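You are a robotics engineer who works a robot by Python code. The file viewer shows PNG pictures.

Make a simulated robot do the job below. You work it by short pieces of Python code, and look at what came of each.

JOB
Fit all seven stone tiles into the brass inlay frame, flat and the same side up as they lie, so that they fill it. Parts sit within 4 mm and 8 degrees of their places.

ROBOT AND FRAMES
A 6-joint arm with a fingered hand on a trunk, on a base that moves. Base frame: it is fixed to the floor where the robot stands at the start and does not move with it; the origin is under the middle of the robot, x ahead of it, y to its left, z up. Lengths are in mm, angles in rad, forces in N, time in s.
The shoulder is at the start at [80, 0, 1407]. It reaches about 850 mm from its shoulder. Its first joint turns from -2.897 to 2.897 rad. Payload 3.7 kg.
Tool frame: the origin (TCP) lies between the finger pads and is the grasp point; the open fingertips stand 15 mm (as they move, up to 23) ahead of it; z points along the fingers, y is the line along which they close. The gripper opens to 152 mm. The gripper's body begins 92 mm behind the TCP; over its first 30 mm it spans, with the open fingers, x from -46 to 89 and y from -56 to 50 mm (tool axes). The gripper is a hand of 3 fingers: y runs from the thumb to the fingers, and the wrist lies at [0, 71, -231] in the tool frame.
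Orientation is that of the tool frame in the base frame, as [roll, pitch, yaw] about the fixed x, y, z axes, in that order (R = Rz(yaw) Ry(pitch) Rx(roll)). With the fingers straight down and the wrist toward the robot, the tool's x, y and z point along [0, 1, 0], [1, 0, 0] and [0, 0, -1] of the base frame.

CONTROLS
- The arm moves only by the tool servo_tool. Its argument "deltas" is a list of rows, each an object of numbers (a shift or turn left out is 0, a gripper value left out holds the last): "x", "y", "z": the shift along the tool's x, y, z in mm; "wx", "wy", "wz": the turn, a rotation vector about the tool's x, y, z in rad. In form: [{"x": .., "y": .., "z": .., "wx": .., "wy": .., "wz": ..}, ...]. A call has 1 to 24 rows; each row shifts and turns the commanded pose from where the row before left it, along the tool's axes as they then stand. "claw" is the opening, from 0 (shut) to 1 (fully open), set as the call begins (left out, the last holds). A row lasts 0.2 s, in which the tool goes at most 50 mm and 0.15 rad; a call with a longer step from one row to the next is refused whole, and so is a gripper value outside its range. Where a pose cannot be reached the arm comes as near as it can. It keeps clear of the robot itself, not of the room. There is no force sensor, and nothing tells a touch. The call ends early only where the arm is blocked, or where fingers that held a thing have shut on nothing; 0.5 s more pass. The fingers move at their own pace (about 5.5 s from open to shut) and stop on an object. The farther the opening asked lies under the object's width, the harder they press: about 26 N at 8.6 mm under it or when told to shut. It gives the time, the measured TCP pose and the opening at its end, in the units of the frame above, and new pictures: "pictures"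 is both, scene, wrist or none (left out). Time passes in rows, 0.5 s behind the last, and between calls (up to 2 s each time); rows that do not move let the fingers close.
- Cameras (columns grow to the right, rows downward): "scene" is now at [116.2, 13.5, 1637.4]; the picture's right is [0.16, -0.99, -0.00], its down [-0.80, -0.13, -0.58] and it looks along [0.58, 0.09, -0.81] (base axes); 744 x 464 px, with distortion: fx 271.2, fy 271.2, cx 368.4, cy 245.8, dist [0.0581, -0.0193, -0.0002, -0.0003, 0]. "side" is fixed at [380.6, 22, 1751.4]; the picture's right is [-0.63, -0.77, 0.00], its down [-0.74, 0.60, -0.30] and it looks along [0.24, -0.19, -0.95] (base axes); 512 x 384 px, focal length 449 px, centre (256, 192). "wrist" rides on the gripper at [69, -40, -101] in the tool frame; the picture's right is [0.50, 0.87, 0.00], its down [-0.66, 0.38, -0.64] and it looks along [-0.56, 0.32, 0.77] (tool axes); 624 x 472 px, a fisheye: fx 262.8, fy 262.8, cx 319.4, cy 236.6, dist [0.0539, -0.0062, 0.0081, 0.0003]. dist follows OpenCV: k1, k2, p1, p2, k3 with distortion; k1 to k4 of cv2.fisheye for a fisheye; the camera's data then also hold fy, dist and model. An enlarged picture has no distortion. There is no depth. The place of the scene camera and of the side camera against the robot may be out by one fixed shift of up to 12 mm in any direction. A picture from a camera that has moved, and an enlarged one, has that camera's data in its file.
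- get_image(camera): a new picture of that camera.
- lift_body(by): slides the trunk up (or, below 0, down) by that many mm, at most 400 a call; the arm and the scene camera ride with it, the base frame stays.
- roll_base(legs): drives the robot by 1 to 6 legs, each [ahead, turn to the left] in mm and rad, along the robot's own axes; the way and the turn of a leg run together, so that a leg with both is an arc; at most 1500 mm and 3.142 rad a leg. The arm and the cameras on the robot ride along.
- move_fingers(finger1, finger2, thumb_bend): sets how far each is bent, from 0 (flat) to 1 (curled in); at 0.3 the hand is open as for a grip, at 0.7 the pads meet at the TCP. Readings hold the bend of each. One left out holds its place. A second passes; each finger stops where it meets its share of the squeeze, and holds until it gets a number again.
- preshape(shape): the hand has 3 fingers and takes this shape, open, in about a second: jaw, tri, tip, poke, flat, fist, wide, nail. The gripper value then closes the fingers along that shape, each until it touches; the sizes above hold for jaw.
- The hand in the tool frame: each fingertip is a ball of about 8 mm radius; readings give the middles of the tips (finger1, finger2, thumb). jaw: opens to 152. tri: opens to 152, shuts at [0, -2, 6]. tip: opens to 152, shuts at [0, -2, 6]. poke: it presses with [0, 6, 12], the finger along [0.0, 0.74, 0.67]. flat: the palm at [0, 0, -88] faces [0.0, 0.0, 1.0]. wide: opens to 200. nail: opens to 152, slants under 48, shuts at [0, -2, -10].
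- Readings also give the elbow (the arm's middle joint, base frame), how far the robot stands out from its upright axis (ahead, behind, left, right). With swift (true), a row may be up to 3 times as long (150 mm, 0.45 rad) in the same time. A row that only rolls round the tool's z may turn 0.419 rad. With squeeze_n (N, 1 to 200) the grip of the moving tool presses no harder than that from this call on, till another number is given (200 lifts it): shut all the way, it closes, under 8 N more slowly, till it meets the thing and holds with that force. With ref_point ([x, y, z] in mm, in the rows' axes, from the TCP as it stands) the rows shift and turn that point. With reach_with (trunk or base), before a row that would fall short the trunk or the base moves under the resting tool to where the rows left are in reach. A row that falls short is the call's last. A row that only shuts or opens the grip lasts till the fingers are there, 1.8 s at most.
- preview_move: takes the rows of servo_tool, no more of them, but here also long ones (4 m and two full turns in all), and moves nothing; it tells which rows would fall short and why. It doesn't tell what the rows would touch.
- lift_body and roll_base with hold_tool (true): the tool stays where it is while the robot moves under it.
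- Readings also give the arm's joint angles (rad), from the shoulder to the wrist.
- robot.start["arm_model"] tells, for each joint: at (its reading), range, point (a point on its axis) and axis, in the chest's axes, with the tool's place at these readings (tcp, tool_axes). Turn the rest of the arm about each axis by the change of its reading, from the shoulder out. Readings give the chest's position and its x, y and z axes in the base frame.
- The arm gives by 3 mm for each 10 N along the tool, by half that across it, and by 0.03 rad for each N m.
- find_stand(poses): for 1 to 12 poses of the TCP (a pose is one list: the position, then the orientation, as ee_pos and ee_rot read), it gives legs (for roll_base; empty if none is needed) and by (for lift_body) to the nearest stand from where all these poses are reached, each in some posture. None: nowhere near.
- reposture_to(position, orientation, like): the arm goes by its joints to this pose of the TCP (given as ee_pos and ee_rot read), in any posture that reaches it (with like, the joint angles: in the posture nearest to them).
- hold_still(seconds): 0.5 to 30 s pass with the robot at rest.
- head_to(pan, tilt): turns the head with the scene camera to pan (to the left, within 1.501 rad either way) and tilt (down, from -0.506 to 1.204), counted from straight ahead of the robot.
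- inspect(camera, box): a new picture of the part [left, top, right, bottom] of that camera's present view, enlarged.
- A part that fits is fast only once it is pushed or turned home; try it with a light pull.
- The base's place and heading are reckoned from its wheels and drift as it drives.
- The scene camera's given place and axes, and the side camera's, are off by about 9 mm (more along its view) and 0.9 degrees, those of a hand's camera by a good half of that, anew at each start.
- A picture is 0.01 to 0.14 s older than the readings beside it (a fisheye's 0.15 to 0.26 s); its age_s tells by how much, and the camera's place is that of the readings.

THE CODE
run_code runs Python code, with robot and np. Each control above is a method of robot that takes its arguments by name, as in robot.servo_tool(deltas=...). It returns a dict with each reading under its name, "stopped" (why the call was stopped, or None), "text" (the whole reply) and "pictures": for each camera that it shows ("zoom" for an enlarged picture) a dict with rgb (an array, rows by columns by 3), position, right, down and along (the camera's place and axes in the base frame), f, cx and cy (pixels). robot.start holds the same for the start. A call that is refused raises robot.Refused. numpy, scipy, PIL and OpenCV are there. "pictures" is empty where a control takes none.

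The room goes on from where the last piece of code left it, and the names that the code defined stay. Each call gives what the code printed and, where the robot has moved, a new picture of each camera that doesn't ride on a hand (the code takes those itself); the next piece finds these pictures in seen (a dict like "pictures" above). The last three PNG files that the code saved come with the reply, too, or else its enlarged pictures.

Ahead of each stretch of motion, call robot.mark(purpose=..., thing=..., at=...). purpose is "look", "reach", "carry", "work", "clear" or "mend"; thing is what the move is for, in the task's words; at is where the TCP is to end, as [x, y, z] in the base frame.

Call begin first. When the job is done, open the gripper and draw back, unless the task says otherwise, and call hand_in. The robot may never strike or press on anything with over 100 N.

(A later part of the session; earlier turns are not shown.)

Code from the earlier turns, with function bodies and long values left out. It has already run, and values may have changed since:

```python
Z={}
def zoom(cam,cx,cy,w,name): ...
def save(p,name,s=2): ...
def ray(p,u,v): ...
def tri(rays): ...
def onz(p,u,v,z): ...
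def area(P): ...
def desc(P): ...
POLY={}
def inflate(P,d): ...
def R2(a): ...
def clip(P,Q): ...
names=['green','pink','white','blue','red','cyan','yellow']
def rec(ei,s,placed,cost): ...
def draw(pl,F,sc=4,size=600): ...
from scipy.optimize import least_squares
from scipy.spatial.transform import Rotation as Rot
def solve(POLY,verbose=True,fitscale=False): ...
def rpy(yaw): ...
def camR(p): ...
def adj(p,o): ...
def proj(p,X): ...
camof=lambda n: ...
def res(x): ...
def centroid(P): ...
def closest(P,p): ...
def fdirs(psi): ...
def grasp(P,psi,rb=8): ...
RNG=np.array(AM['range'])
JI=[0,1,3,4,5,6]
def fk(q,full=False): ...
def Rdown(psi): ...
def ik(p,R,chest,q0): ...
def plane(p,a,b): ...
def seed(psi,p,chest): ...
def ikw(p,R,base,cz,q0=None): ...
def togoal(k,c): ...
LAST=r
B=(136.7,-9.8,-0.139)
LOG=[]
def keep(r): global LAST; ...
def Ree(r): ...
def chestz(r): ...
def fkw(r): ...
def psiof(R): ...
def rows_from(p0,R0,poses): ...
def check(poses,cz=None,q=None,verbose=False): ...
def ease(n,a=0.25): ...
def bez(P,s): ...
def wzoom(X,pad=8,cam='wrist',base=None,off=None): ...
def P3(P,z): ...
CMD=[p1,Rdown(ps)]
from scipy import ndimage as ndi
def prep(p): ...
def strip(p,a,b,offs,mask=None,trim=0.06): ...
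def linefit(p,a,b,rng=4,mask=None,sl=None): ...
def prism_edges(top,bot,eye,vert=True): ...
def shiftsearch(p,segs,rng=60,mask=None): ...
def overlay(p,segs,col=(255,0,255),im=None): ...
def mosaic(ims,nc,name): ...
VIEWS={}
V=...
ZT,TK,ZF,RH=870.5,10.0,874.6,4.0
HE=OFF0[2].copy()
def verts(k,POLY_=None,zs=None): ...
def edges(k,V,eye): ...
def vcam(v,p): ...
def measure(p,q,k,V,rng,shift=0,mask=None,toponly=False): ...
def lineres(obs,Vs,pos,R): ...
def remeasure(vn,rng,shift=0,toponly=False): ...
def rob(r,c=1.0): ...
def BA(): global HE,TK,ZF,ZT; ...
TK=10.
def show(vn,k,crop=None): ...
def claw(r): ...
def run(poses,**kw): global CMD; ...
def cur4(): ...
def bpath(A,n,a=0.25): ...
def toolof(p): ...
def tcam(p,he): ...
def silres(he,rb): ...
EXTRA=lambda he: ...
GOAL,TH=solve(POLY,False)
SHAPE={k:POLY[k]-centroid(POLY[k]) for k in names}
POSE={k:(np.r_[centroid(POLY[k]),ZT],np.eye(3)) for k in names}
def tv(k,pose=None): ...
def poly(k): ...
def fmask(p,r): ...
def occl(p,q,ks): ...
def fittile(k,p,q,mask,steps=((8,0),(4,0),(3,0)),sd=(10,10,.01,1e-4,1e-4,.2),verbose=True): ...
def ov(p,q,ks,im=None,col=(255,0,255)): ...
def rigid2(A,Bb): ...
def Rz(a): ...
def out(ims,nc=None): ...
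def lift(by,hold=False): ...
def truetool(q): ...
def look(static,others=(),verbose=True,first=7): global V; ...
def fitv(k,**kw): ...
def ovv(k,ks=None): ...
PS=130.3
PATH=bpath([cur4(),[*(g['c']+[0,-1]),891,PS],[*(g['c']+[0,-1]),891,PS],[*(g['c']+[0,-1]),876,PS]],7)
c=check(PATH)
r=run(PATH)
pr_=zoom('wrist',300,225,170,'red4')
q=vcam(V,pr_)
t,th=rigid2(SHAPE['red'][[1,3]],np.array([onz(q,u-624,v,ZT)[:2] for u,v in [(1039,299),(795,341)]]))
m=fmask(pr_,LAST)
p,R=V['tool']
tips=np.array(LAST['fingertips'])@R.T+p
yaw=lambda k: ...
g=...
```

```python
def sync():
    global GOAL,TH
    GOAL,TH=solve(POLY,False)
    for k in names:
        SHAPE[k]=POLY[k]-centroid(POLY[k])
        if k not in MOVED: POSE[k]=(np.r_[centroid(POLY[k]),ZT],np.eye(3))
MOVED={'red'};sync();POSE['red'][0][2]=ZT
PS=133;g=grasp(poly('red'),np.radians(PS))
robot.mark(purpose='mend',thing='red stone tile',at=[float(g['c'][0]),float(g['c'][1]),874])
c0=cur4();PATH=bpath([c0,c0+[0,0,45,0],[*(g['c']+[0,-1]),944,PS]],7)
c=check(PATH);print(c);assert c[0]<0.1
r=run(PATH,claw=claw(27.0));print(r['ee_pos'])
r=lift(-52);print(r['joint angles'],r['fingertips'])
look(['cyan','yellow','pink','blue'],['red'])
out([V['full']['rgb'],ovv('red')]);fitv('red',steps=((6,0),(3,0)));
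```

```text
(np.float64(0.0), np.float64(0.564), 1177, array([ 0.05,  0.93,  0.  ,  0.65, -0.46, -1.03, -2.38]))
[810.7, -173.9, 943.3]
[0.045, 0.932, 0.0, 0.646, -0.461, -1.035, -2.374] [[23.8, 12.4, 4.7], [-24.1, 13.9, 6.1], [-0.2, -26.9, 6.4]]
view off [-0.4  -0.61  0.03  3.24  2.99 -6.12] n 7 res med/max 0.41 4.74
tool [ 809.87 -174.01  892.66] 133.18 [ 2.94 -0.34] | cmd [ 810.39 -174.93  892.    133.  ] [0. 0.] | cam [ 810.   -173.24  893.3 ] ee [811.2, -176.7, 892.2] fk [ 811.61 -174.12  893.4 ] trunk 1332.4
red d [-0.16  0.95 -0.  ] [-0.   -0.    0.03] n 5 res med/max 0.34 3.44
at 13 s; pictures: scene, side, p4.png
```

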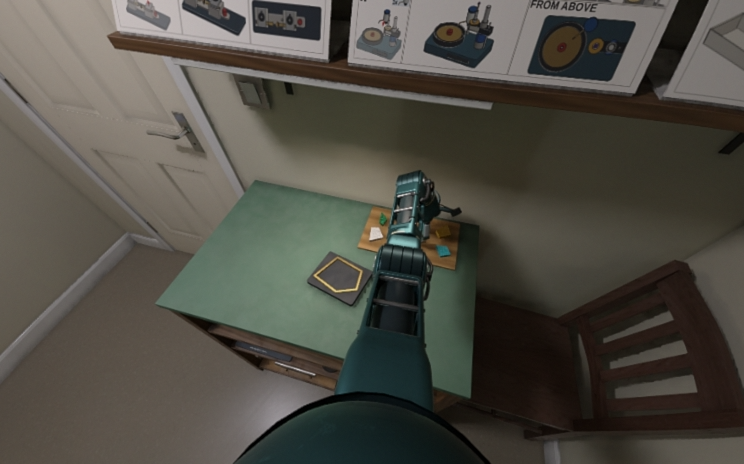

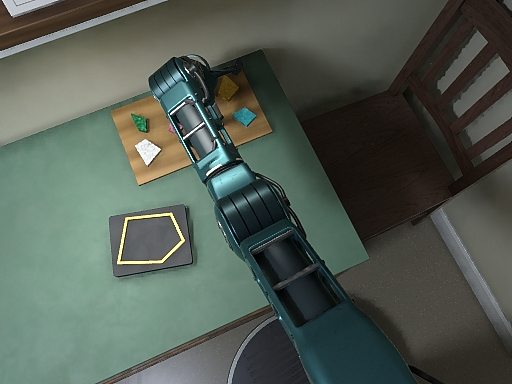

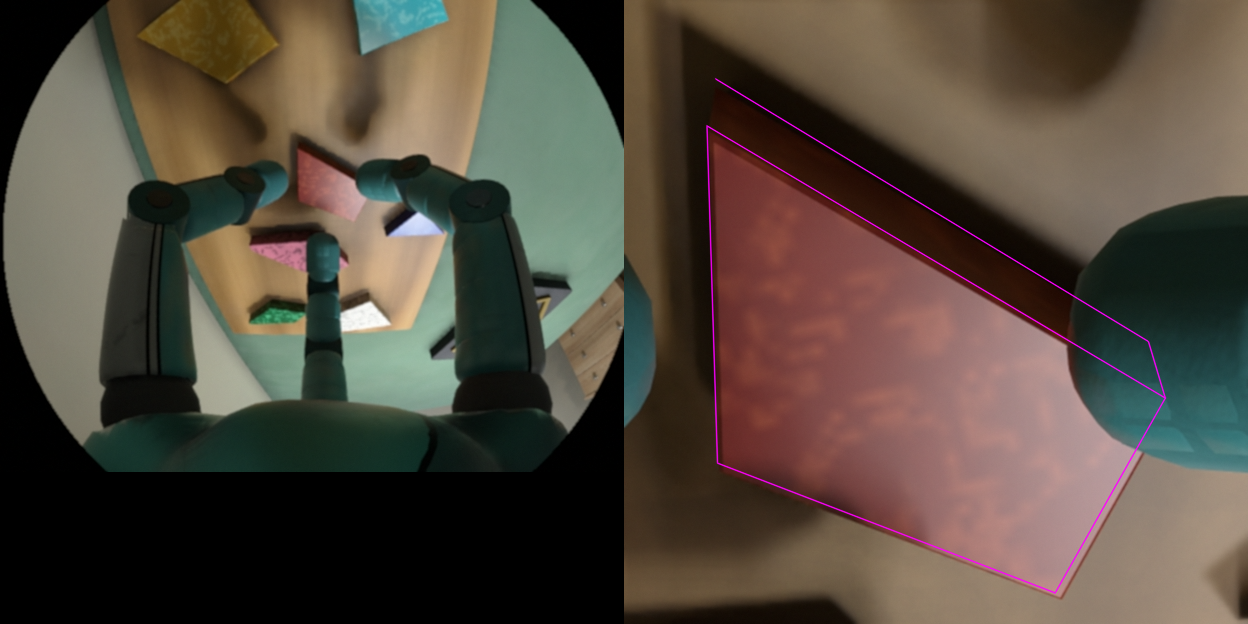

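```python
robot.mark(purpose='reach',thing='red stone tile',at=[float(g['c'][0]),float(g['c'][1]),874])
c0=cur4();PATH=bpath([c0,[c0[0]+0.2,c0[1],873.3,PS]],5)
c=check(PATH);print(c);assert c[0]<0.1
r=run(PATH);print(r['joint angles'],r['fingertips'])
look(['green','white','yellow','pink','blue'],['red'],first=14)
fitv('red',steps=((12,0),(4,0)));out([V['full']['rgb'],ovv('pink'),zoom('wrist',322,205,190,'tmp')['rgb']])
```

```text
(np.float64(0.0), np.float64(0.484), 1156, array([ 0.05,  0.96,  0.  ,  0.52, -0.49, -0.94, -2.32]))
[0.047, 0.956, 0.0, 0.524, -0.487, -0.948, -2.321] [[23.8, 12.4, 4.7], [-21.7, 13.2, 6.7], [-0.2, -26.9, 6.4]]
view off [ 0.84  1.16  0.11 -1.21  1.46 -1.28] n 24 res med/max 0.25 1.74
tool [ 809.96 -174.81  874.05] 132.89 [0.19 7.58] | cmd [ 810.59 -174.93  873.3   133.  ] [0. 0.] | cam [ 810.61 -176.13  873.29] ee [810.5, -175.7, 873.9] fk [ 810.98 -174.53  874.9 ] trunk 1332.4
red d [ 0.39 -1.08 -0.  ] [-0.    0.    0.01] n 5 res med/max 0.99 8.15
at 15 s; pictures: scene, side, p5.png
```

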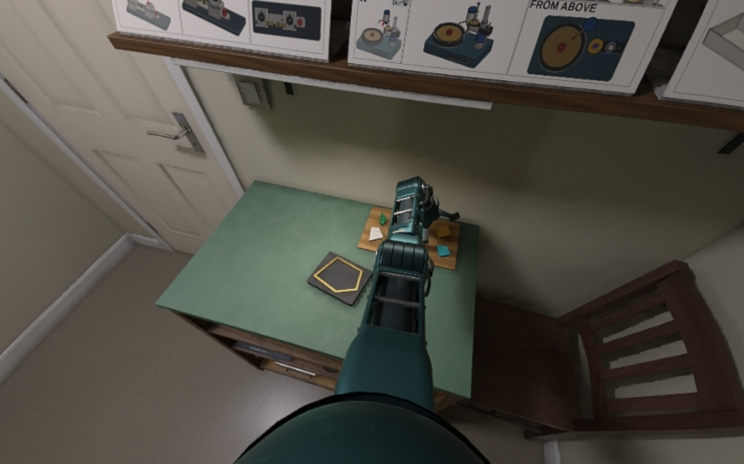

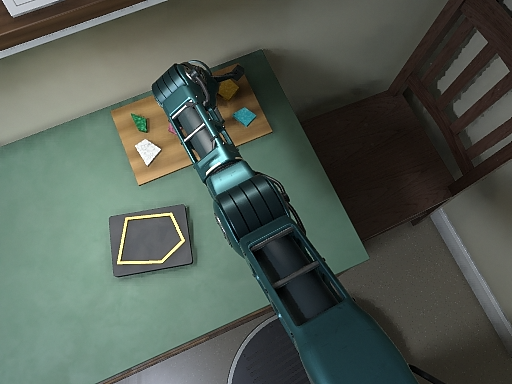

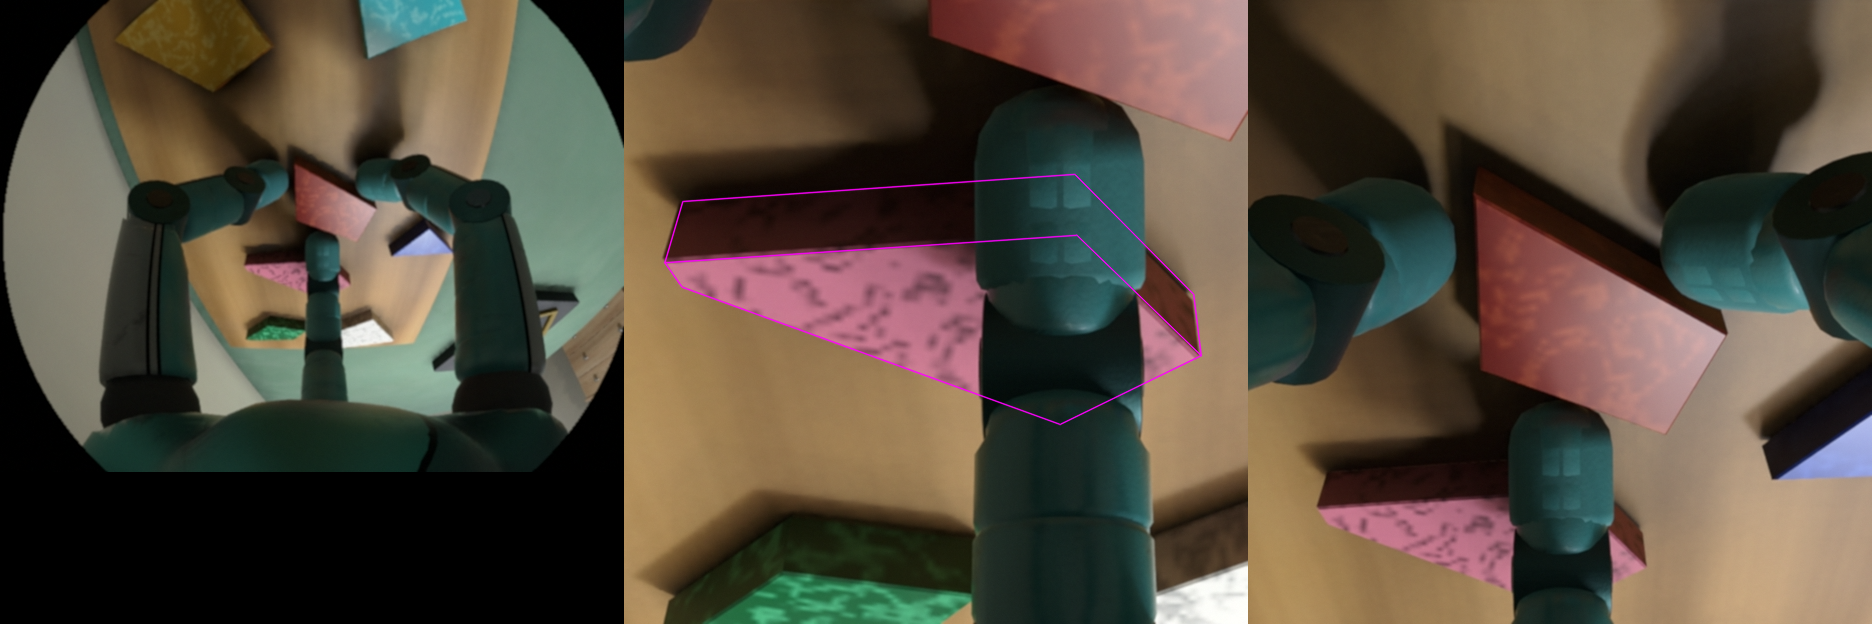

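```python
VIEWS['v5']=V
r=keep(robot.servo_tool(deltas=[{}],claw=0.0,squeeze_n=5));print(r['text'])
look(['green','white','yellow','pink','blue'],['red'],first=14)
fitv('red',steps=((14,30),(6,0),(4,0)));out([ovv('red'),zoom('wrist',322,205,190,'tmp')['rgb'],zoom('scene',420,240,120,'tmp')['rgb']])
```

```text
t: 15.8
ee_pos: [810.2, -175.2, 873.5]
ee_rot: [3.139, 0.001, -2.394]
finger_gap: 27.7
shape: jaw
bend: [0.63, 0.63, 0.63]
fingertips: [[18.5, 11.0, 6.0], [-17.9, 10.8, 5.7], [-0.8, -22.6, 6.2]]
joint angles: [0.045, 0.956, 0.0, 0.522, -0.49, -0.948, -2.321]
elbow: [508.0, -76.1, 1161.8]
joints allow a turn about the tool's z of: [0.0, -0.349]
trunk travel left (down, up): [-692.0, 148.0]
robot x, y, heading: [136.5, -9.5, -0.139]
stands out: [748.0, 268.0, 304.0, 304.0]
chest position: [135.3, -10.9, 1331.2]
chest axes: [[0.9903, -0.1386, 0.0001], [0.1386, 0.9903, 0.0001], [-0.0001, -0.0001, 1.0]]
head pan, tilt: [0.157, 0.948]
view off [ 1.52 -0.26  0.28  0.15  2.3  -0.58] n 20 res med/max 0.4 1.87
tool [ 809.5  -174.69  874.32] 132.95 [-1.31  2.91] | cmd [ 810.59 -174.93  873.3   133.  ] [0. 0.] | cam [ 811.23 -175.18  874.7 ] ee [810.2, -175.2, 873.5] fk [ 810.6 -173.9  874.4] trunk 1332.4
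red d [-0.48 -0.24 -0.  ] [-0.    0.   -0.53] n 4 res med/max 0.82 2.26
at 16 s; pictures: scene, side
```

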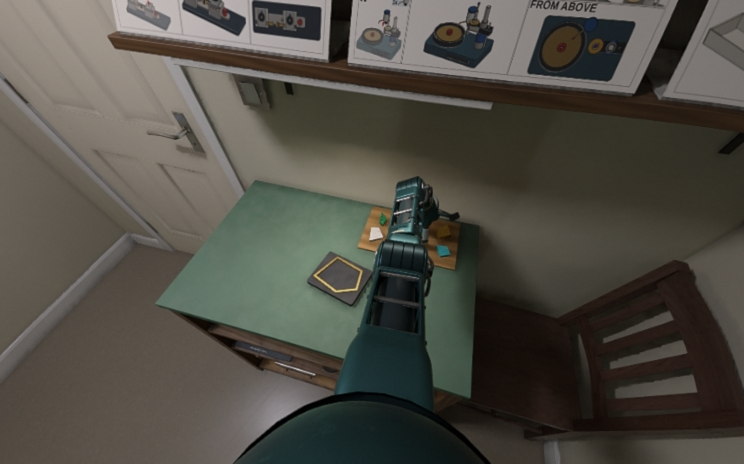

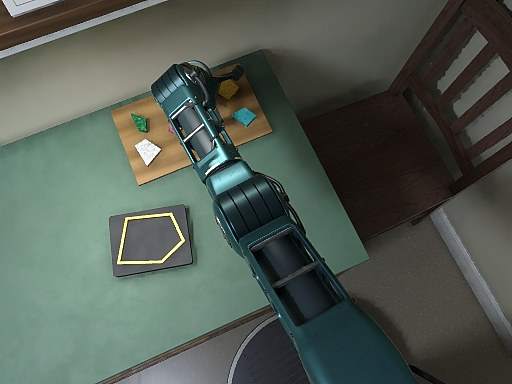

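View /workdir/runs/start0/p6.png

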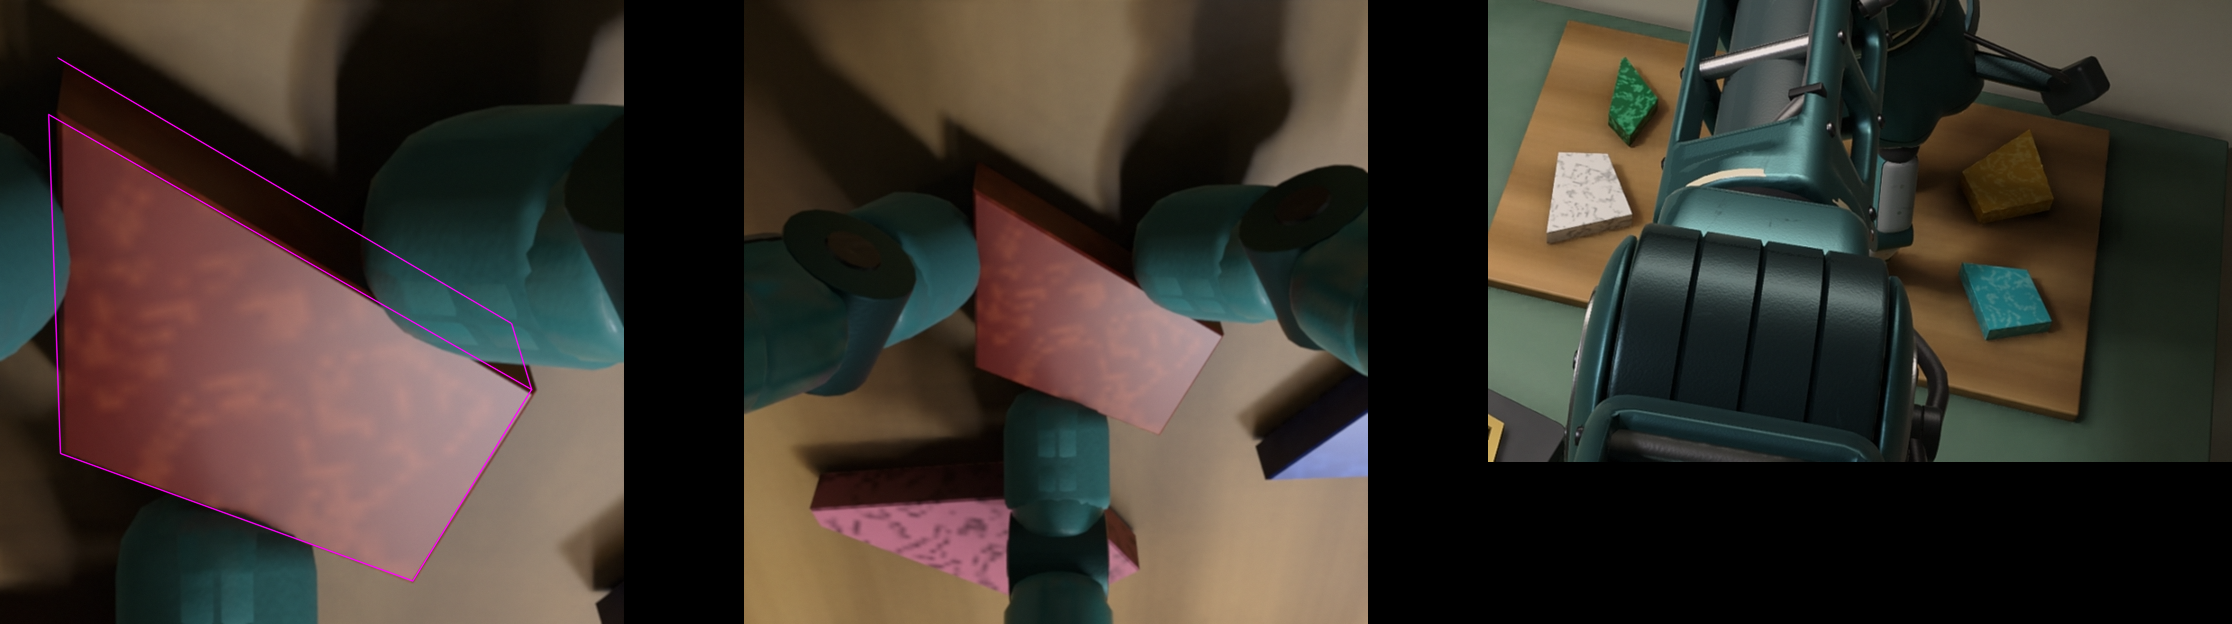

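```python
CH=0.4
def prism(P,tk): return np.vstack([P3(P,-CH),P3(P,-tk+CH),P3(inflate(P,-CH),0)])
def inflate(P,d):
    e=np.roll(P,-1,0)-P;e=e/np.linalg.norm(e,axis=1)[:,None];n=np.c_[e[:,1],-e[:,0]];m=np.roll(n,1,0)
    return P+d*(n+m)/(1+(n*m).sum(1))[:,None]
def verts(k,POLY_=None,zs=None):
    Pq=POLY if POLY_ is None else POLY_;zt,tk,zf,rh=(ZT,TK,ZF,RH) if zs is None else zs
    if k=='frame': return np.vstack([P3(Pq['frame'],zf),P3(Pq['outer'],zf),P3(Pq['frame'],zf-rh)])
    return prism(Pq[k],tk)+[0,0,zt]
def tv(k,pose=None):
    if k=='frame': return verts('frame')
    p,R=POSE[k] if pose is None else pose;return prism(SHAPE[k],TK)@R.T+p
def edges3(k,V,eye):
    if k=='frame': return [(i,(i+1)%5,'t') for i in range(5)]+[(5+i,5+(i+1)%5,'t') for i in range(5)]
    n=len(V)//3;E=[];vis=[];up=V[0]-V[n];up=up/np.linalg.norm(up)
    for i in range(n):
        j=(i+1)%n;nr=np.cross(V[j]-V[i],up);nr/=np.linalg.norm(nr);v=eye-V[i];a=np.arctan2(nr@v,up@v);vis.append(a)
        if a<-np.pi/4:E.append((2*n+i,2*n+j,'t'))
        elif a<-0.005 or a>0.07:E.append((i,j,'p'))
        if a>0.07:E.append((n+i,n+j,'b'))
    for i in range(n):
        if max(vis[i],vis[i-1])>0.15 and min(abs(vis[i]),abs(vis[i-1]))>0.1:E.append((i,n+i,'b'))
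    return E
def edges(k,V,eye): return [e[:2] for e in edges3(k,V,eye)]
def linefit(p,a,b,rng=4,mask=None,sl=None,sep=0):
    st=0.2;ks=int(round(sep/st));K=int((rng+sl)/st)+3+abs(ks);offs=np.arange(-K,K+1)*st;s=strip(p,a,b,offs,mask)
    if s is None: return None
    t,c,n,G=s;u=(t-t[0])/(t[-1]-t[0])*2-1;k=int(rng/st);best=(-1,);sl=sl*(t[-1]-t[0]);a_=abs(ks)
    for sh in np.linspace(-sl,sl,2*int(min(sl/0.2,15))+3):
        idx=K+np.arange(-k-a_,k+a_+1)[None]+np.round(u*sh/st).astype(int)[:,None];A=G[np.arange(len(t))[:,None],idx]
        sc=np.sqrt(np.linalg.norm(ndi.uniform_filter1d(A,min(60,len(t)),axis=0),axis=2)).mean(0)
        sc=((sc[a_:a_+2*k+1]+sc[a_+ks:a_+ks+2*k+1])/2)**2;j=sc.argmax()
        if sc[j]>best[0]: best=(sc[j],(j-k)*st,sh,j in(0,2*k))
    sc,o,sh,edge=best
    return dict(pts=np.array([c[0]+n*(o-sh),c[-1]+n*(o+sh)]),sc=sc,edge=edge,L=np.linalg.norm(c[1]-c[0])*len(c),o=o)
def measure(p,q,k,V,rng,shift=0,mask=None,toponly=False):
    # rng in mm
    uv=proj(q,V);E=edges3(k,V,q['position']);out=[];n=len(V)//3;dep=(V-q['position'])@q['along']
    E=[e for e in E if min(dep[e[0]],dep[e[1]])>10]
    if shift: uv=uv+shiftsearch(p,[(uv[i],uv[j]) for i,j,_ in E],shift,mask)
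    for i,j,ty in E:
        L=np.linalg.norm(uv[i]-uv[j]);px=max(1.6,rng*p['f']/((dep[i]+dep[j])/2))
        if (toponly and ty=='b') or L<7: continue
        d=(uv[j]-uv[i])/L;sep=((uv[2*n+i]+uv[2*n+j])/2-uv[i])@[-d[1],d[0]] if ty=='p' else 0
        m=linefit(p,uv[i],uv[j],px,mask,px*.6,sep)
        if m and not m['edge'] and m['sc']>0.7:
            out.append(dict(k=k,i=i,j=j,ty=ty,pts=m['pts'],d=np.c_[(m['pts']-[p['cx'],p['cy']])/p['f'],[1,1]],f=p['f'],w=min(1,np.sqrt(m['L']/60))*(1 if ty!='b' else .35)*min(1,np.sqrt(m['sc']/4))*min(1,6*(dep[i]+dep[j])/2/p['f']),sc=m['sc']))
    return out
def fittile(k,p,q,mask,steps=((2,0),(.8,0),(.5,0)),sd=(10,10,.01,1e-4,1e-4,.2),verbose=True,toponly=False):
    p0,R0=POSE[k];x=np.zeros(6);po=lambda x:(p0+x[:3],Rot.from_rotvec(x[3:]).as_matrix()@R0)
    for rng,sh in steps:
        ob=measure(p,q,k,tv(k,po(x)),rng,sh,mask,toponly=toponly or rng>1)
        if len(ob)<2: print(k,'NOT FOUND');return
        s=least_squares(lambda x:np.r_[rob(lineres(ob,{k:tv(k,po(x))},q['position'],camR(q))/.5,max(1.5,rng*3)),x/np.array(sd)],x,x_scale='jac');x=s.x
    POSE[k]=po(x);r=lineres(ob,{k:tv(k)},q['position'],camR(q))
    if verbose:print(k,'d',x[:3],np.degrees(x[3:]),'n',len(ob),'res med/max',np.median(abs(r)).round(2),abs(r).max().round(2))
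    return ob
def look(static,others=(),verbose=True,first=2.2):
    global V
    w=robot.get_image(camera='wrist')['pictures']['wrist']
    V=v=dict(r=LOG[-1],full=w,kind='w',off=np.zeros(6),sd=(.7,.0025),pics={},cmd=[CMD[0].copy(),CMD[1].copy()])
    for k in list(static)+list(others):
        p=v['pics'][k]=wzoom(tv(k),12,base=w,off=HE);q=vcam(v,p);p['mask']=fmask(p,LAST)
    def f(x):
        q=adj(w,x+HE);return lineres(v['obs'],{k:tv(k) for k in static},q['position'],camR(q))
    for rng in ((first,.9,.5) if static else ()):
        v['obs']=[]
        for k in static:
            p=v['pics'][k];q=vcam(v,p);m=p['mask']|occl(p,q,names if k=='frame' else [o for o in others if POSE[o][0][2]>POSE[k][0][2]+1])
            v['obs']+=measure(p,q,k,tv(k),rng,0,m,toponly=rng>1 or POSE.get(k,[[999]])[0][0]<735)
        s=least_squares(lambda x:np.r_[rob(f(x)/.5,max(1.5,rng*3)),x[:3]/v['sd'][0],x[3:]/v['sd'][1]],v['off'],x_scale='jac');v['off']=s.x
    v['tool']=p,R=truetool(vcam(v,w))
    if verbose:
        if static: r=f(v['off']);print('view off',v['off']*[1,1,1,1e3,1e3,1e3],'n',len(v['obs']),'res med/max',np.median(abs(r)).round(2),abs(r).max().round(2))
        print('tool',p,np.degrees(psiof(R)).round(2),R[:2,2]*1e3,'| cmd',cur4(),CMD[1][:2,2]*1e3,'| fk',fkw(LAST)[0],'trunk',chestz(LAST))
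    return v
VG=V
for vn in('v4','v5'):VIEWS[vn]['pics'].pop('red',None)
for vn in('v2','v3','v4','v5'):VIEWS[vn]['sd']=(.7,.0025)
for p in VIEWS['v3']['pics'].values():p['mask']=fmask(p,VIEWS['v3']['r'])
for k in names:POLY[k]=inflate(POLY[k],0.1)
for rg in(.7,.5):
    for vn in VIEWS: remeasure(vn,rg)
    BA()
sync();solve(POLY);POSE['red'][0][2]=ZT
look(['green','white','yellow','pink','blue'],['red']);fitv('red');VG=V;out([ovv('red'),ovv('blue'),ovv('white')])
```

```text
HE [-1.19  6.59  8.33 -5.22 -3.39  5.24] [0.37 0.43 0.76 1.29 1.9  2.03] ZT,TK,ZF [867.23  10.52 870.69] [0.98 0.07 1.36] 11
v2 [-0.07 -0.4   0.23 -0.44 -3.53  3.97] 110 med 0.15 n>1.5 0
side [ -2.58  -6.63  -2.31  -1.5    4.15 -12.44] 122 med 0.09 n>1.5 0
sc1 [ 13.02 -11.69  -6.57   1.56  -0.01   2.38] 124 med 0.1 n>1.5 0
sc2 [  9.69 -12.21  -5.06   2.62   3.19   2.8 ] 126 med 0.09 n>1.5 0
v0 [-0.37 -0.13 -0.16 -0.7   1.27 -1.85] 44 med 0.1 n>1.5 1
v1 [ 0.08 -0.26 -0.74  0.05  1.67  0.04] 32 med 0.12 n>1.5 0
v3 [-0.9  -0.28 -1.09 -0.36 -0.08 -2.14] 70 med 0.14 n>1.5 0
v4 [ 0.15 -0.39  1.1   1.69  0.69  0.75] 50 med 0.17 n>1.5 0
v5 [ 0.63  0.86 -0.01 -0.14 -0.7  -1.84] 62 med 0.18 n>1.5 3
HE [-1.2   6.57  8.26 -5.29 -3.46  5.54] [0.37 0.43 0.76 1.29 1.89 2.03] ZT,TK,ZF [867.39  10.42 870.73] [0.98 0.07 1.35] 9
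v2 [-0.12 -0.33  0.25 -0.15 -3.67  3.9 ] 110 med 0.12 n>1.5 0
side [ -3.05  -6.74  -1.93  -1.43   4.68 -12.22] 124 med 0.11 n>1.5 0
sc1 [ 13.17 -11.7   -6.19   1.67   0.12   2.54] 124 med 0.09 n>1.5 0
sc2 [  9.36 -12.42  -4.52   2.48   3.81   2.95] 124 med 0.1 n>1.5 0
v0 [-0.26 -0.1  -0.15 -0.69  0.99 -1.89] 44 med 0.12 n>1.5 1
v1 [ 0.1  -0.27 -0.78  0.2   1.31  0.21] 34 med 0.16 n>1.5 0
v3 [-0.88 -0.27 -1.16 -0.15 -0.17 -2.15] 70 med 0.13 n>1.5 0
v4 [ 0.11 -0.48  1.03  1.29  1.04  0.79] 54 med 0.19 n>1.5 0
v5 [ 0.59  0.81  0.07 -0.4  -0.23 -1.97] 66 med 0.15 n>1.5 0
('green', 2, 'red', 2) [0.51 0.59]
('pink', 3, 'yellow', 2) [0.45 0.48]
('white', 2, 'cyan', 0) [0.45 0.41]
('pink', 2, 'cyan', 1) [0.47 0.47]
('yellow', 3, 'white', 1) [0.39 0.37]
('blue', 2, 'green', 0) [0.52 0.51]
('yellow', 0, 'blue', 1) [0.52 0.47]
('red', 3, 'white', 0) [0.37 0.41]
('green', 1, 'white', 0) [0.49 0.47]
('green', 4, 'frame', 0) [1.01 1.12]
('blue', 0, 'frame', 0) [1.07 1.03]
('yellow', 1, 'frame', 0) [0.95 0.94]
('pink', 4, 'frame', 0) [1.   1.09]
('pink', 0, 'frame', 1) [1.01 0.99]
('pink', 1, 'frame', 2) [1.02 1.05]
('cyan', 2, 'frame', 2) [0.97 0.98]
('cyan', 3, 'frame', 3) [1.07 0.98]
('white', 3, 'frame', 3) [0.99 0.92]
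('red', 0, 'frame', 3) [1.09 1.12]
('red', 1, 'frame', 4) [0.9  1.04]
('green', 3, 'frame', 4) [0.99 1.07]
scale,gap,framegap [-1755.55     0.46     1.02]
{'green': np.float64(106.9), 'pink': np.float64(146.1), 'white': np.float64(-31.1), 'blue': np.float64(-69.0), 'red': np.float64(-167.3), 'cyan': np.float64(-25.4), 'yellow': np.float64(-51.9)}
view off [ 1.18 -0.92  0.58 -0.94  1.78 -0.15] n 30 res med/max 0.16 3.03
tool [ 809.82 -175.    873.74] 132.91 [-0.87  3.92] | cmd [ 810.59 -174.93  873.3   133.  ] [0. 0.] | fk [ 810.6 -173.9  874.4] trunk 1332.4
red d [ 0.11 -0.48 -0.  ] [-0.   -0.   -0.56] n 5 res med/max 0.33 1.35
at 16 s; pictures: p7.png
```

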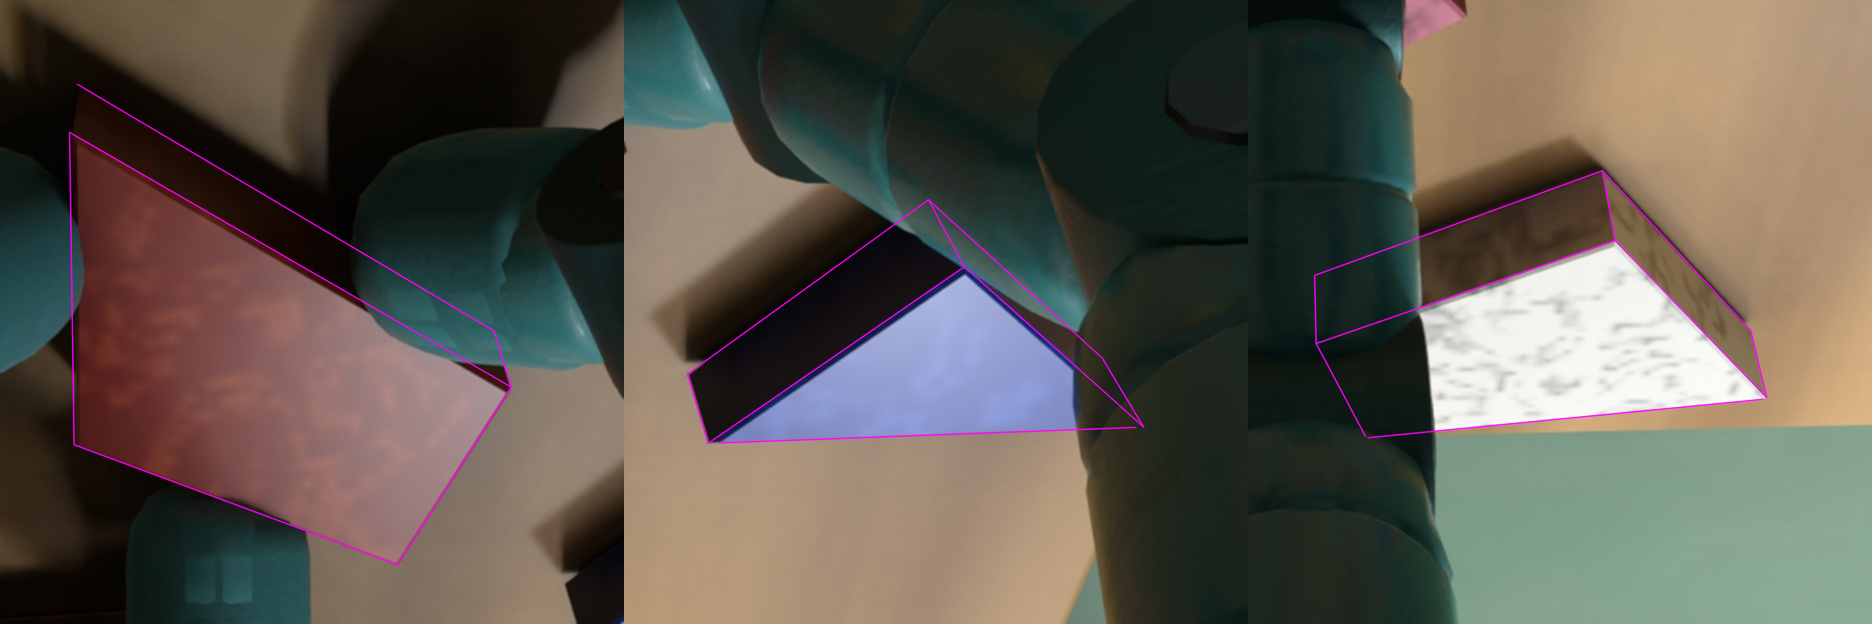

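```python
def inhand(k):
    p,R=V['tool'];return R.T@(POSE[k][0]-p),R.T@POSE[k][1]
def sethand(k,tool=None):
    p,R=V['tool'] if tool is None else tool;POSE[k]=(p+R@HAND[0],R@HAND[1])
def goalpose(k,d=(0,0),zb=0): return np.r_[centroid(GOAL[k])+d,ZF-RH+TK+zb],Rz(TH[k])
def toolfor(pose):
    R=pose[1]@HAND[1].T;return pose[0]-R@HAND[0],R
HAND=inhand('red');print(HAND[0]);REF=zoom('wrist',325,205,130,'ref')
pg,Rg=toolfor(goalpose('red'));print(pg,np.degrees(psiof(Rg)))
robot.mark(purpose='carry',thing='red stone tile',at=pg.round(1).tolist())
r=lift(32);print(r['fingertips'],r['finger_gap'])
now=zoom('wrist',325,205,130,'now')
def edgeim(p):
    gx,gy=prep(p);return np.uint8(np.clip(np.sqrt(np.sqrt((gx**2+gy**2).sum(2)))*90-40,0,255))
out([now['rgb'],np.dstack([edgeim(REF),edgeim(now),edgeim(now)])])
```

```text
[0.15 5.14 6.37]
[690.84  85.61 883.5 ] -41.11208591116474
[[18.5, 11.0, 6.0], [-17.9, 10.8, 5.7], [0.3, -20.9, 5.9]] 27.7
at 17 s; pictures: scene, side, p8.png
```

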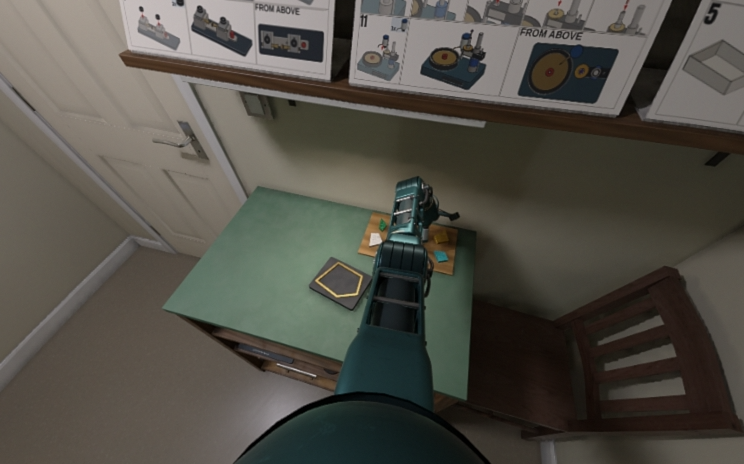

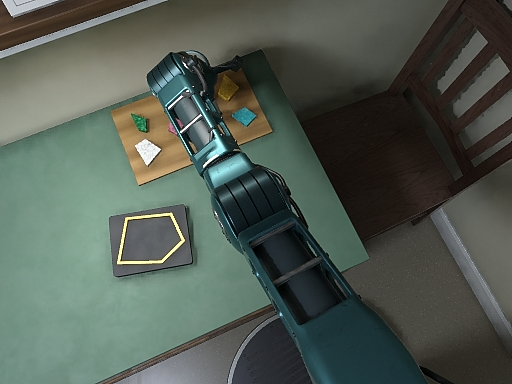

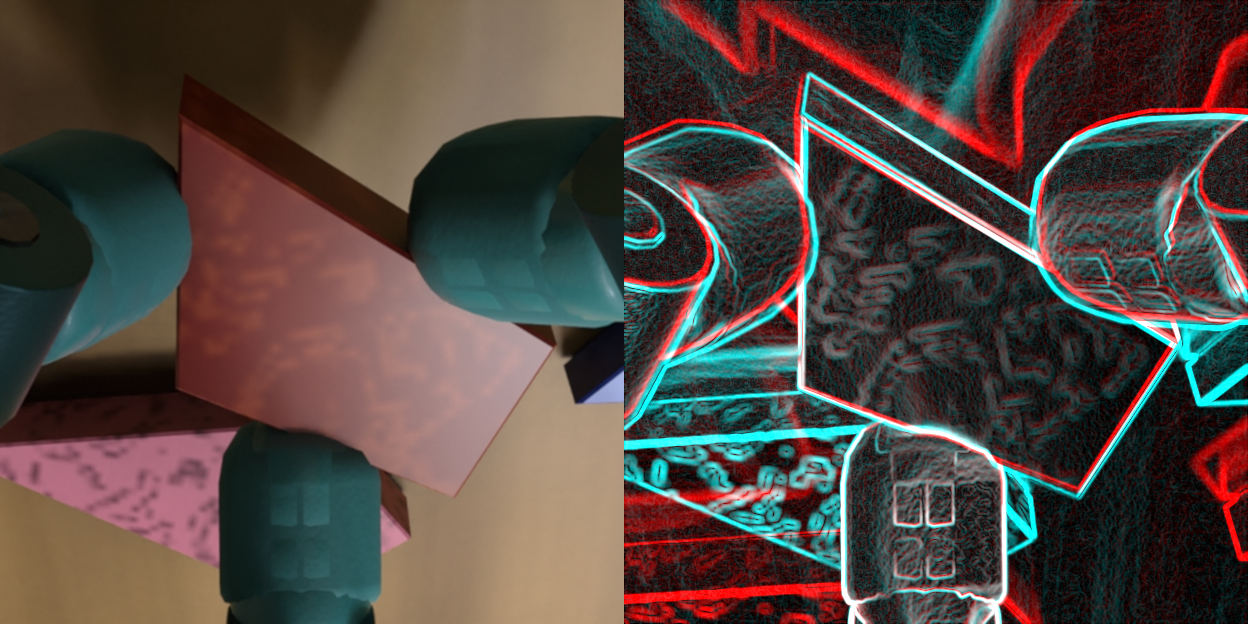

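```python
SH=np.array([B[0]+80*np.cos(B[2]),B[1]+80*np.sin(B[2])])
def wpath(p1,R1,n,dpsi=None,zb=0,rb=0,a=0.15,start=None,zpow=1):
    p0,R0=CMD if start is None else start;ps0,ps1=psiof(R0),psiof(R1);d=(ps1-ps0+np.pi)%(2*np.pi)-np.pi
    if dpsi is not None: d+=2*np.pi*round((np.radians(dpsi)-d)/(2*np.pi))
    t0,t1=[Rot.from_matrix(Rdown(ps).T@R).as_rotvec() for ps,R in((ps0,R0),(ps1,R1))]
    def cyl(p,R): w_=p+R@[0,71,-231];v=w_[:2]-SH;return np.array([np.linalg.norm(v),np.arctan2(v[1],v[0]),w_[2]])
    c0,c1=cyl(p0,R0),cyl(p1,R1);o=[]
    for s in ease(n,a):
        b=4*s*(1-s);c=c0+(c1-c0)*s+[rb*b,0,zb*max(b,0)**zpow];R=Rdown(ps0+d*s)@Rot.from_rotvec(t0+(t1-t0)*s).as_matrix()
        o.append((np.r_[SH+c[0]*np.array([np.cos(c[1]),np.sin(c[1])]),c[2]]-R@[0,71,-231],R))
    return o
def line(p1,R1,n,a=0.3):
    p0,R0=CMD;w_=Rot.from_matrix(R1@R0.T).as_rotvec()
    return [(p0+(p1-p0)*s,Rot.from_rotvec(w_*s).as_matrix()@R0) for s in ease(n,a)]
def go(P,**kw):
    c=check(P);rows=rows_from(*CMD,P);mx=max(np.linalg.norm([r['wx'],r['wy'],r['wz']]) for r in rows)
    assert c[0]<0.1 and c[1]>0.02 and mx<0.1501,(c,mx)
    if len(P)>8:
        t=robot.preview_move(deltas=rows[:24])['text']
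        assert 'fall short' not in t or 'none' in t.split('\n')[0].lower(),t
    return run(P,**kw)
PATH=wpath(pg+[-2.5,0,16],Rdown(psiof(Rg)),24,dpsi=-174,zb=12,rb=4)
print(check(PATH[1::2],verbose=True));print(robot.preview_move(deltas=rows_from(*CMD,PATH))['text'])
```

```text
[ 807. -174.  906.] 128 [ 0.04  0.95  0.54 -0.53 -0.99 -2.23] 0.0
[ 793. -170.  909.] 114 [ 0.01  0.93  0.58 -0.63 -1.17 -2.  ] 0.0
[ 773. -159.  912.] 97 [-0.01  0.92  0.62 -0.69 -1.39 -1.75] 0.0
[ 752. -143.  914.] 80 [-0.04  0.9   0.66 -0.7  -1.62 -1.51] 0.0
[ 731. -120.  915.] 63 [-0.07  0.89  0.7  -0.66 -1.84 -1.26] 0.0
[713. -91. 914.] 46 [-0.1   0.9   0.65 -0.56 -2.01 -0.96] 4.6
[697. -59. 913.] 29 [-0.13  1.04  0.32 -0.35 -2.01 -0.56] 15.6
[687. -23. 911.] 12 [-0.16  1.17  0.03 -0.12 -1.92 -0.18] 15.3
[682.  13. 909.] -5 [-0.19  1.16  0.03  0.1  -1.92  0.14] 16.9
[682.  49. 905.] -22 [-0.22  1.15  0.03  0.31 -1.85  0.46] 18.4
[686.  77. 901.] -36 [-0.24  1.14  0.03  0.46 -1.76  0.69] 19.5
[688.  86. 900.] -41 [-0.25  1.14  0.03  0.5  -1.72  0.77] 19.9
(np.float64(19.92), np.float64(0.0), 1176, array([-0.25,  1.14,  0.  ,  0.03,  0.5 , -1.72,  0.77]))
would fall short: row 12, 13, 14, 15, 16, 17, 18, 19, 20, 21, 22, 23 (row 12: joint 5 at its end (1 is at the shoulder); short by 5.0 mm and 0.035 rad; the last pose is in reach with the trunk moved by 50.0 mm; with reach_with the robot looks for a place from which the rows are in reach)
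fingertips at the last pose, as now bent (base frame): [[708.0, 92.0, 893.0], [684.0, 64.0, 893.0], [672.0, 99.0, 893.0]]
at 17 s; pictures: scene, side
```

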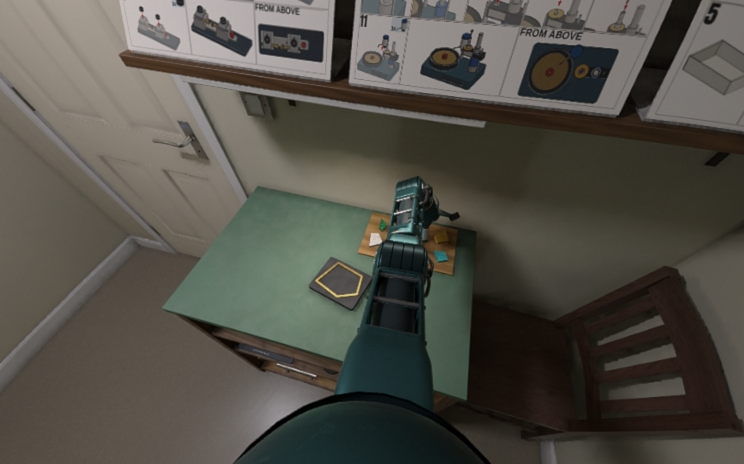

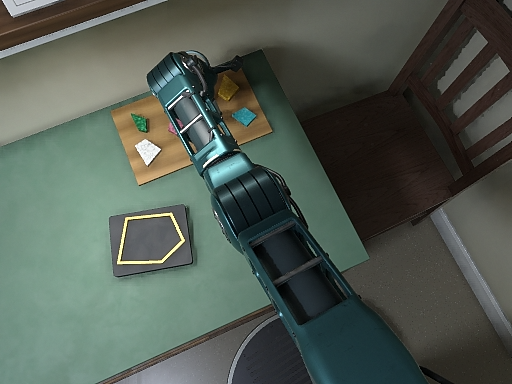

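```python
RNG0=RNG.copy()
def ikfree(p,R,cz,q=None):
    global RNG
    RNG=RNG0.copy();RNG[5,0]=-3;RNG[3,0]=0.24
    try: return ikw(p,R,B,cz,q)
    finally: RNG=RNG0.copy()
def fkq(q,cz):
    Rb=Rz(B[2]);p,R=fk(q);return Rb@p+[B[0],B[1],cz],Rot.from_matrix(Rb@R).as_matrix()
def lean(P,cz=None,lim=-1.96,soft=0.06,q=None):
    cz=chestz(LAST) if cz is None else cz;q=np.array(LAST['joint angles']) if q is None else q;o=[]
    for p,R in P:
        q,e=ikfree(p,R,cz,q);q2=q.copy();k=lim+soft
        if q[5]<k: q2[5]=k-soft*np.tanh((k-q[5])/soft);o.append(fkq(q2,cz))
        else:o.append((p,R))
    return o
def trunks(p,R,rg):
    for cz in rg:
        q,e=ikfree(p,R,cz);print(cz,q[JI],round(e,1),'elbow z',round(fk(q,True)[2][3][2]+cz))
trunks(pg+[0,0,4],Rg,range(1385,1435,8))
```

```text
1385 [-0.25  0.83  0.65  0.53 -1.93  0.91] 0.0 elbow z 1179
1393 [-0.25  0.84  0.58  0.52 -1.89  0.88] 0.0 elbow z 1192
1401 [-0.25  0.87  0.5   0.51 -1.84  0.85] 0.0 elbow z 1206
1409 [-0.25  0.91  0.37  0.5  -1.76  0.81] 0.0 elbow z 1227
1417 [-0.25  0.95  0.24  0.5  -1.69  0.76] 2.0 elbow z 1248
1425 [-0.25  0.94  0.24  0.49 -1.67  0.76] 5.2 elbow z 1253
1433 [-0.25  0.93  0.24  0.49 -1.65  0.75] 8.4 elbow z 1257
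at 17 s; pictures: none, as the robot has not moved
```

```python
st=[CMD[0]+[0,0,30],CMD[1]]
PATH=lean(wpath(pg+[-2.5,0,14],Rdown(psiof(Rg)),26,dpsi=-174,zb=8,rb=8,start=st),cz=chestz(LAST)+30,lim=-1.98,soft=.04)
c=check(PATH,cz=chestz(LAST)+30);print(c,[round(np.degrees(np.arccos(-R[2,2]))) for p,R in PATH],[round(p[2]) for p,R in PATH]);assert c[0]<.1
lift(30)
def go(P,**kw):
    c=check(P);rows=rows_from(*CMD,P);mx=max(np.linalg.norm([r['wx'],r['wy'],r['wz']]) for r in rows)
    assert c[0]<0.1 and c[1]>0.015 and mx<0.1501,(c,mx)
    parts=[P] if len(P)<=24 else [P[:len(P)//2],P[len(P)//2:]]
    for Pp in parts:
        if len(P)>8:
            t=robot.preview_move(deltas=rows_from(*CMD,Pp))['text'];assert 'would fall short: row' not in t,t
        r=run(Pp,**kw)
    return r
PATH=lean(wpath(pg+[-2.5,0,14],Rdown(psiof(Rg)),24,dpsi=-174,zb=8,rb=8,a=0.08),lim=-1.98,soft=.04)
r=go(PATH);print(r['joint angles'],r['fingertips'])
sethand('red',CMD);look(['frame'],['red'],first=4);sethand('red')
out([V['full']['rgb'],ovv('frame',['frame','red']),ovv('red')])
```

```text
(np.float64(0.0), np.float64(0.027), 1184, array([-0.25,  0.81,  0.  ,  0.68,  0.54, -1.95,  0.91])) [0, 0, 0, 0, 0, 0, 0, 0, 0, 0, 0, 0, 0, 1, 4, 7, 10, 11, 11, 10, 8, 6, 3, 1, 0, 0] [935, 935, 935, 934, 934, 933, 932, 931, 930, 929, 928, 926, 924, 921, 917, 912, 908, 905, 902, 901, 899, 899, 899, 898, 898, 897]
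Traceback (most recent call last):
  File "code36", line 16, in <module>
    r=go(PATH);print(r['joint angles'],r['fingertips'])
  File "code36", line 8, in go
    assert c[0]<0.1 and c[1]>0.015 and mx<0.1501,(c,mx)
           ^^^^^^^^^^^^^^^^^^^^^^^^^^^^^^^^^^^^^
AssertionError: ((np.float64(0.0), np.float64(0.027), 1184, array([-0.25,  0.81,  0.  ,  0.68,  0.54, -1.95,  0.91])), np.float64(0.16045095691819455))
at 18 s; pictures: scene, side
```

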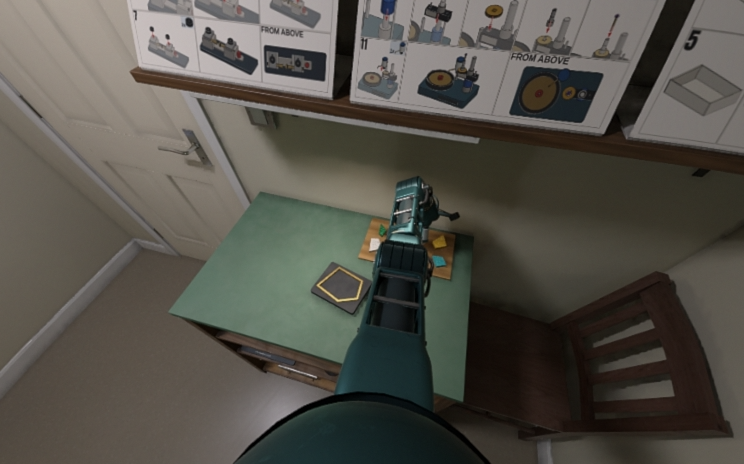

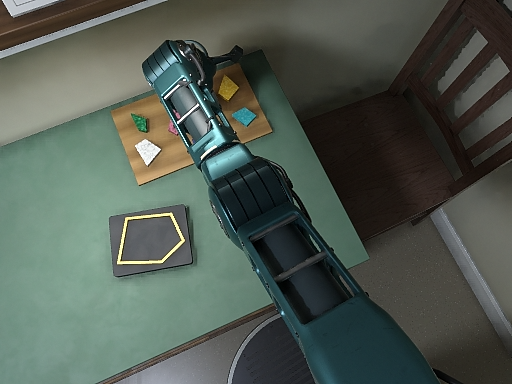

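```python
from scipy.spatial.transform import Slerp
def retime(P,n=None,a=0.12,vmax=28.):
    P=[tuple(CMD)]+list(P);ps=np.array([p for p,_ in P]);Rs=Rot.from_matrix([R for _,R in P])
    m=np.maximum((Rs[:-1].inv()*Rs[1:]).magnitude()/0.1485,np.linalg.norm(np.diff(ps,axis=0),axis=1)/vmax)+1e-6;c=np.r_[0,np.cumsum(m)]
    if n is None:
        n=int(np.ceil(c[-1]))+3
        if 24<n and c[-1]<22.9:n=24
        a=min(.5,1-c[-1]/n)
    s=np.clip(ease(n,a)*c[-1],0,c[-1]);Ri=Slerp(c,Rs)(s).as_matrix()
    return [(np.array([np.interp(x,c,ps[:,i]) for i in range(3)]),R) for x,R in zip(s,Ri)]
PATH=retime(lean(wpath(pg+[-2.5,0,14],Rdown(psiof(Rg)),60,dpsi=-174,zb=16,rb=11,a=0.01),lim=-1.98,soft=.04))
print(len(PATH),[round(p[2]) for p,R in PATH])
r=go(PATH);print(r['joint angles'],r['fingertips'])
sethand('red',CMD);look(['frame'],['red'],first=4);sethand('red')
out([V['full']['rgb'],ovv('frame',['frame','red']),ovv('red')])
```

```text
24 [936, 936, 937, 938, 938, 938, 938, 937, 936, 935, 934, 932, 926, 921, 917, 913, 910, 907, 904, 902, 901, 900, 898, 897]
[-0.253, 0.805, 0.0, 0.695, 0.543, -1.957, 0.922] [[18.5, 11.0, 6.0], [-17.9, 10.8, 5.7], [0.3, -20.9, 5.9]]
view off [-1.3  -0.93 -2.24 -0.68 -4.04 -1.74] n 7 res med/max 0.15 1.63
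tool [687.33  87.77 898.73] -41.26 [-3.97  1.83] | cmd [688.37  85.62 897.5  -41.12] [0.14 0.01] | fk [688.14  86.95 899.38] trunk 1394.4
at 23 s; pictures: scene, side, p9.png
```

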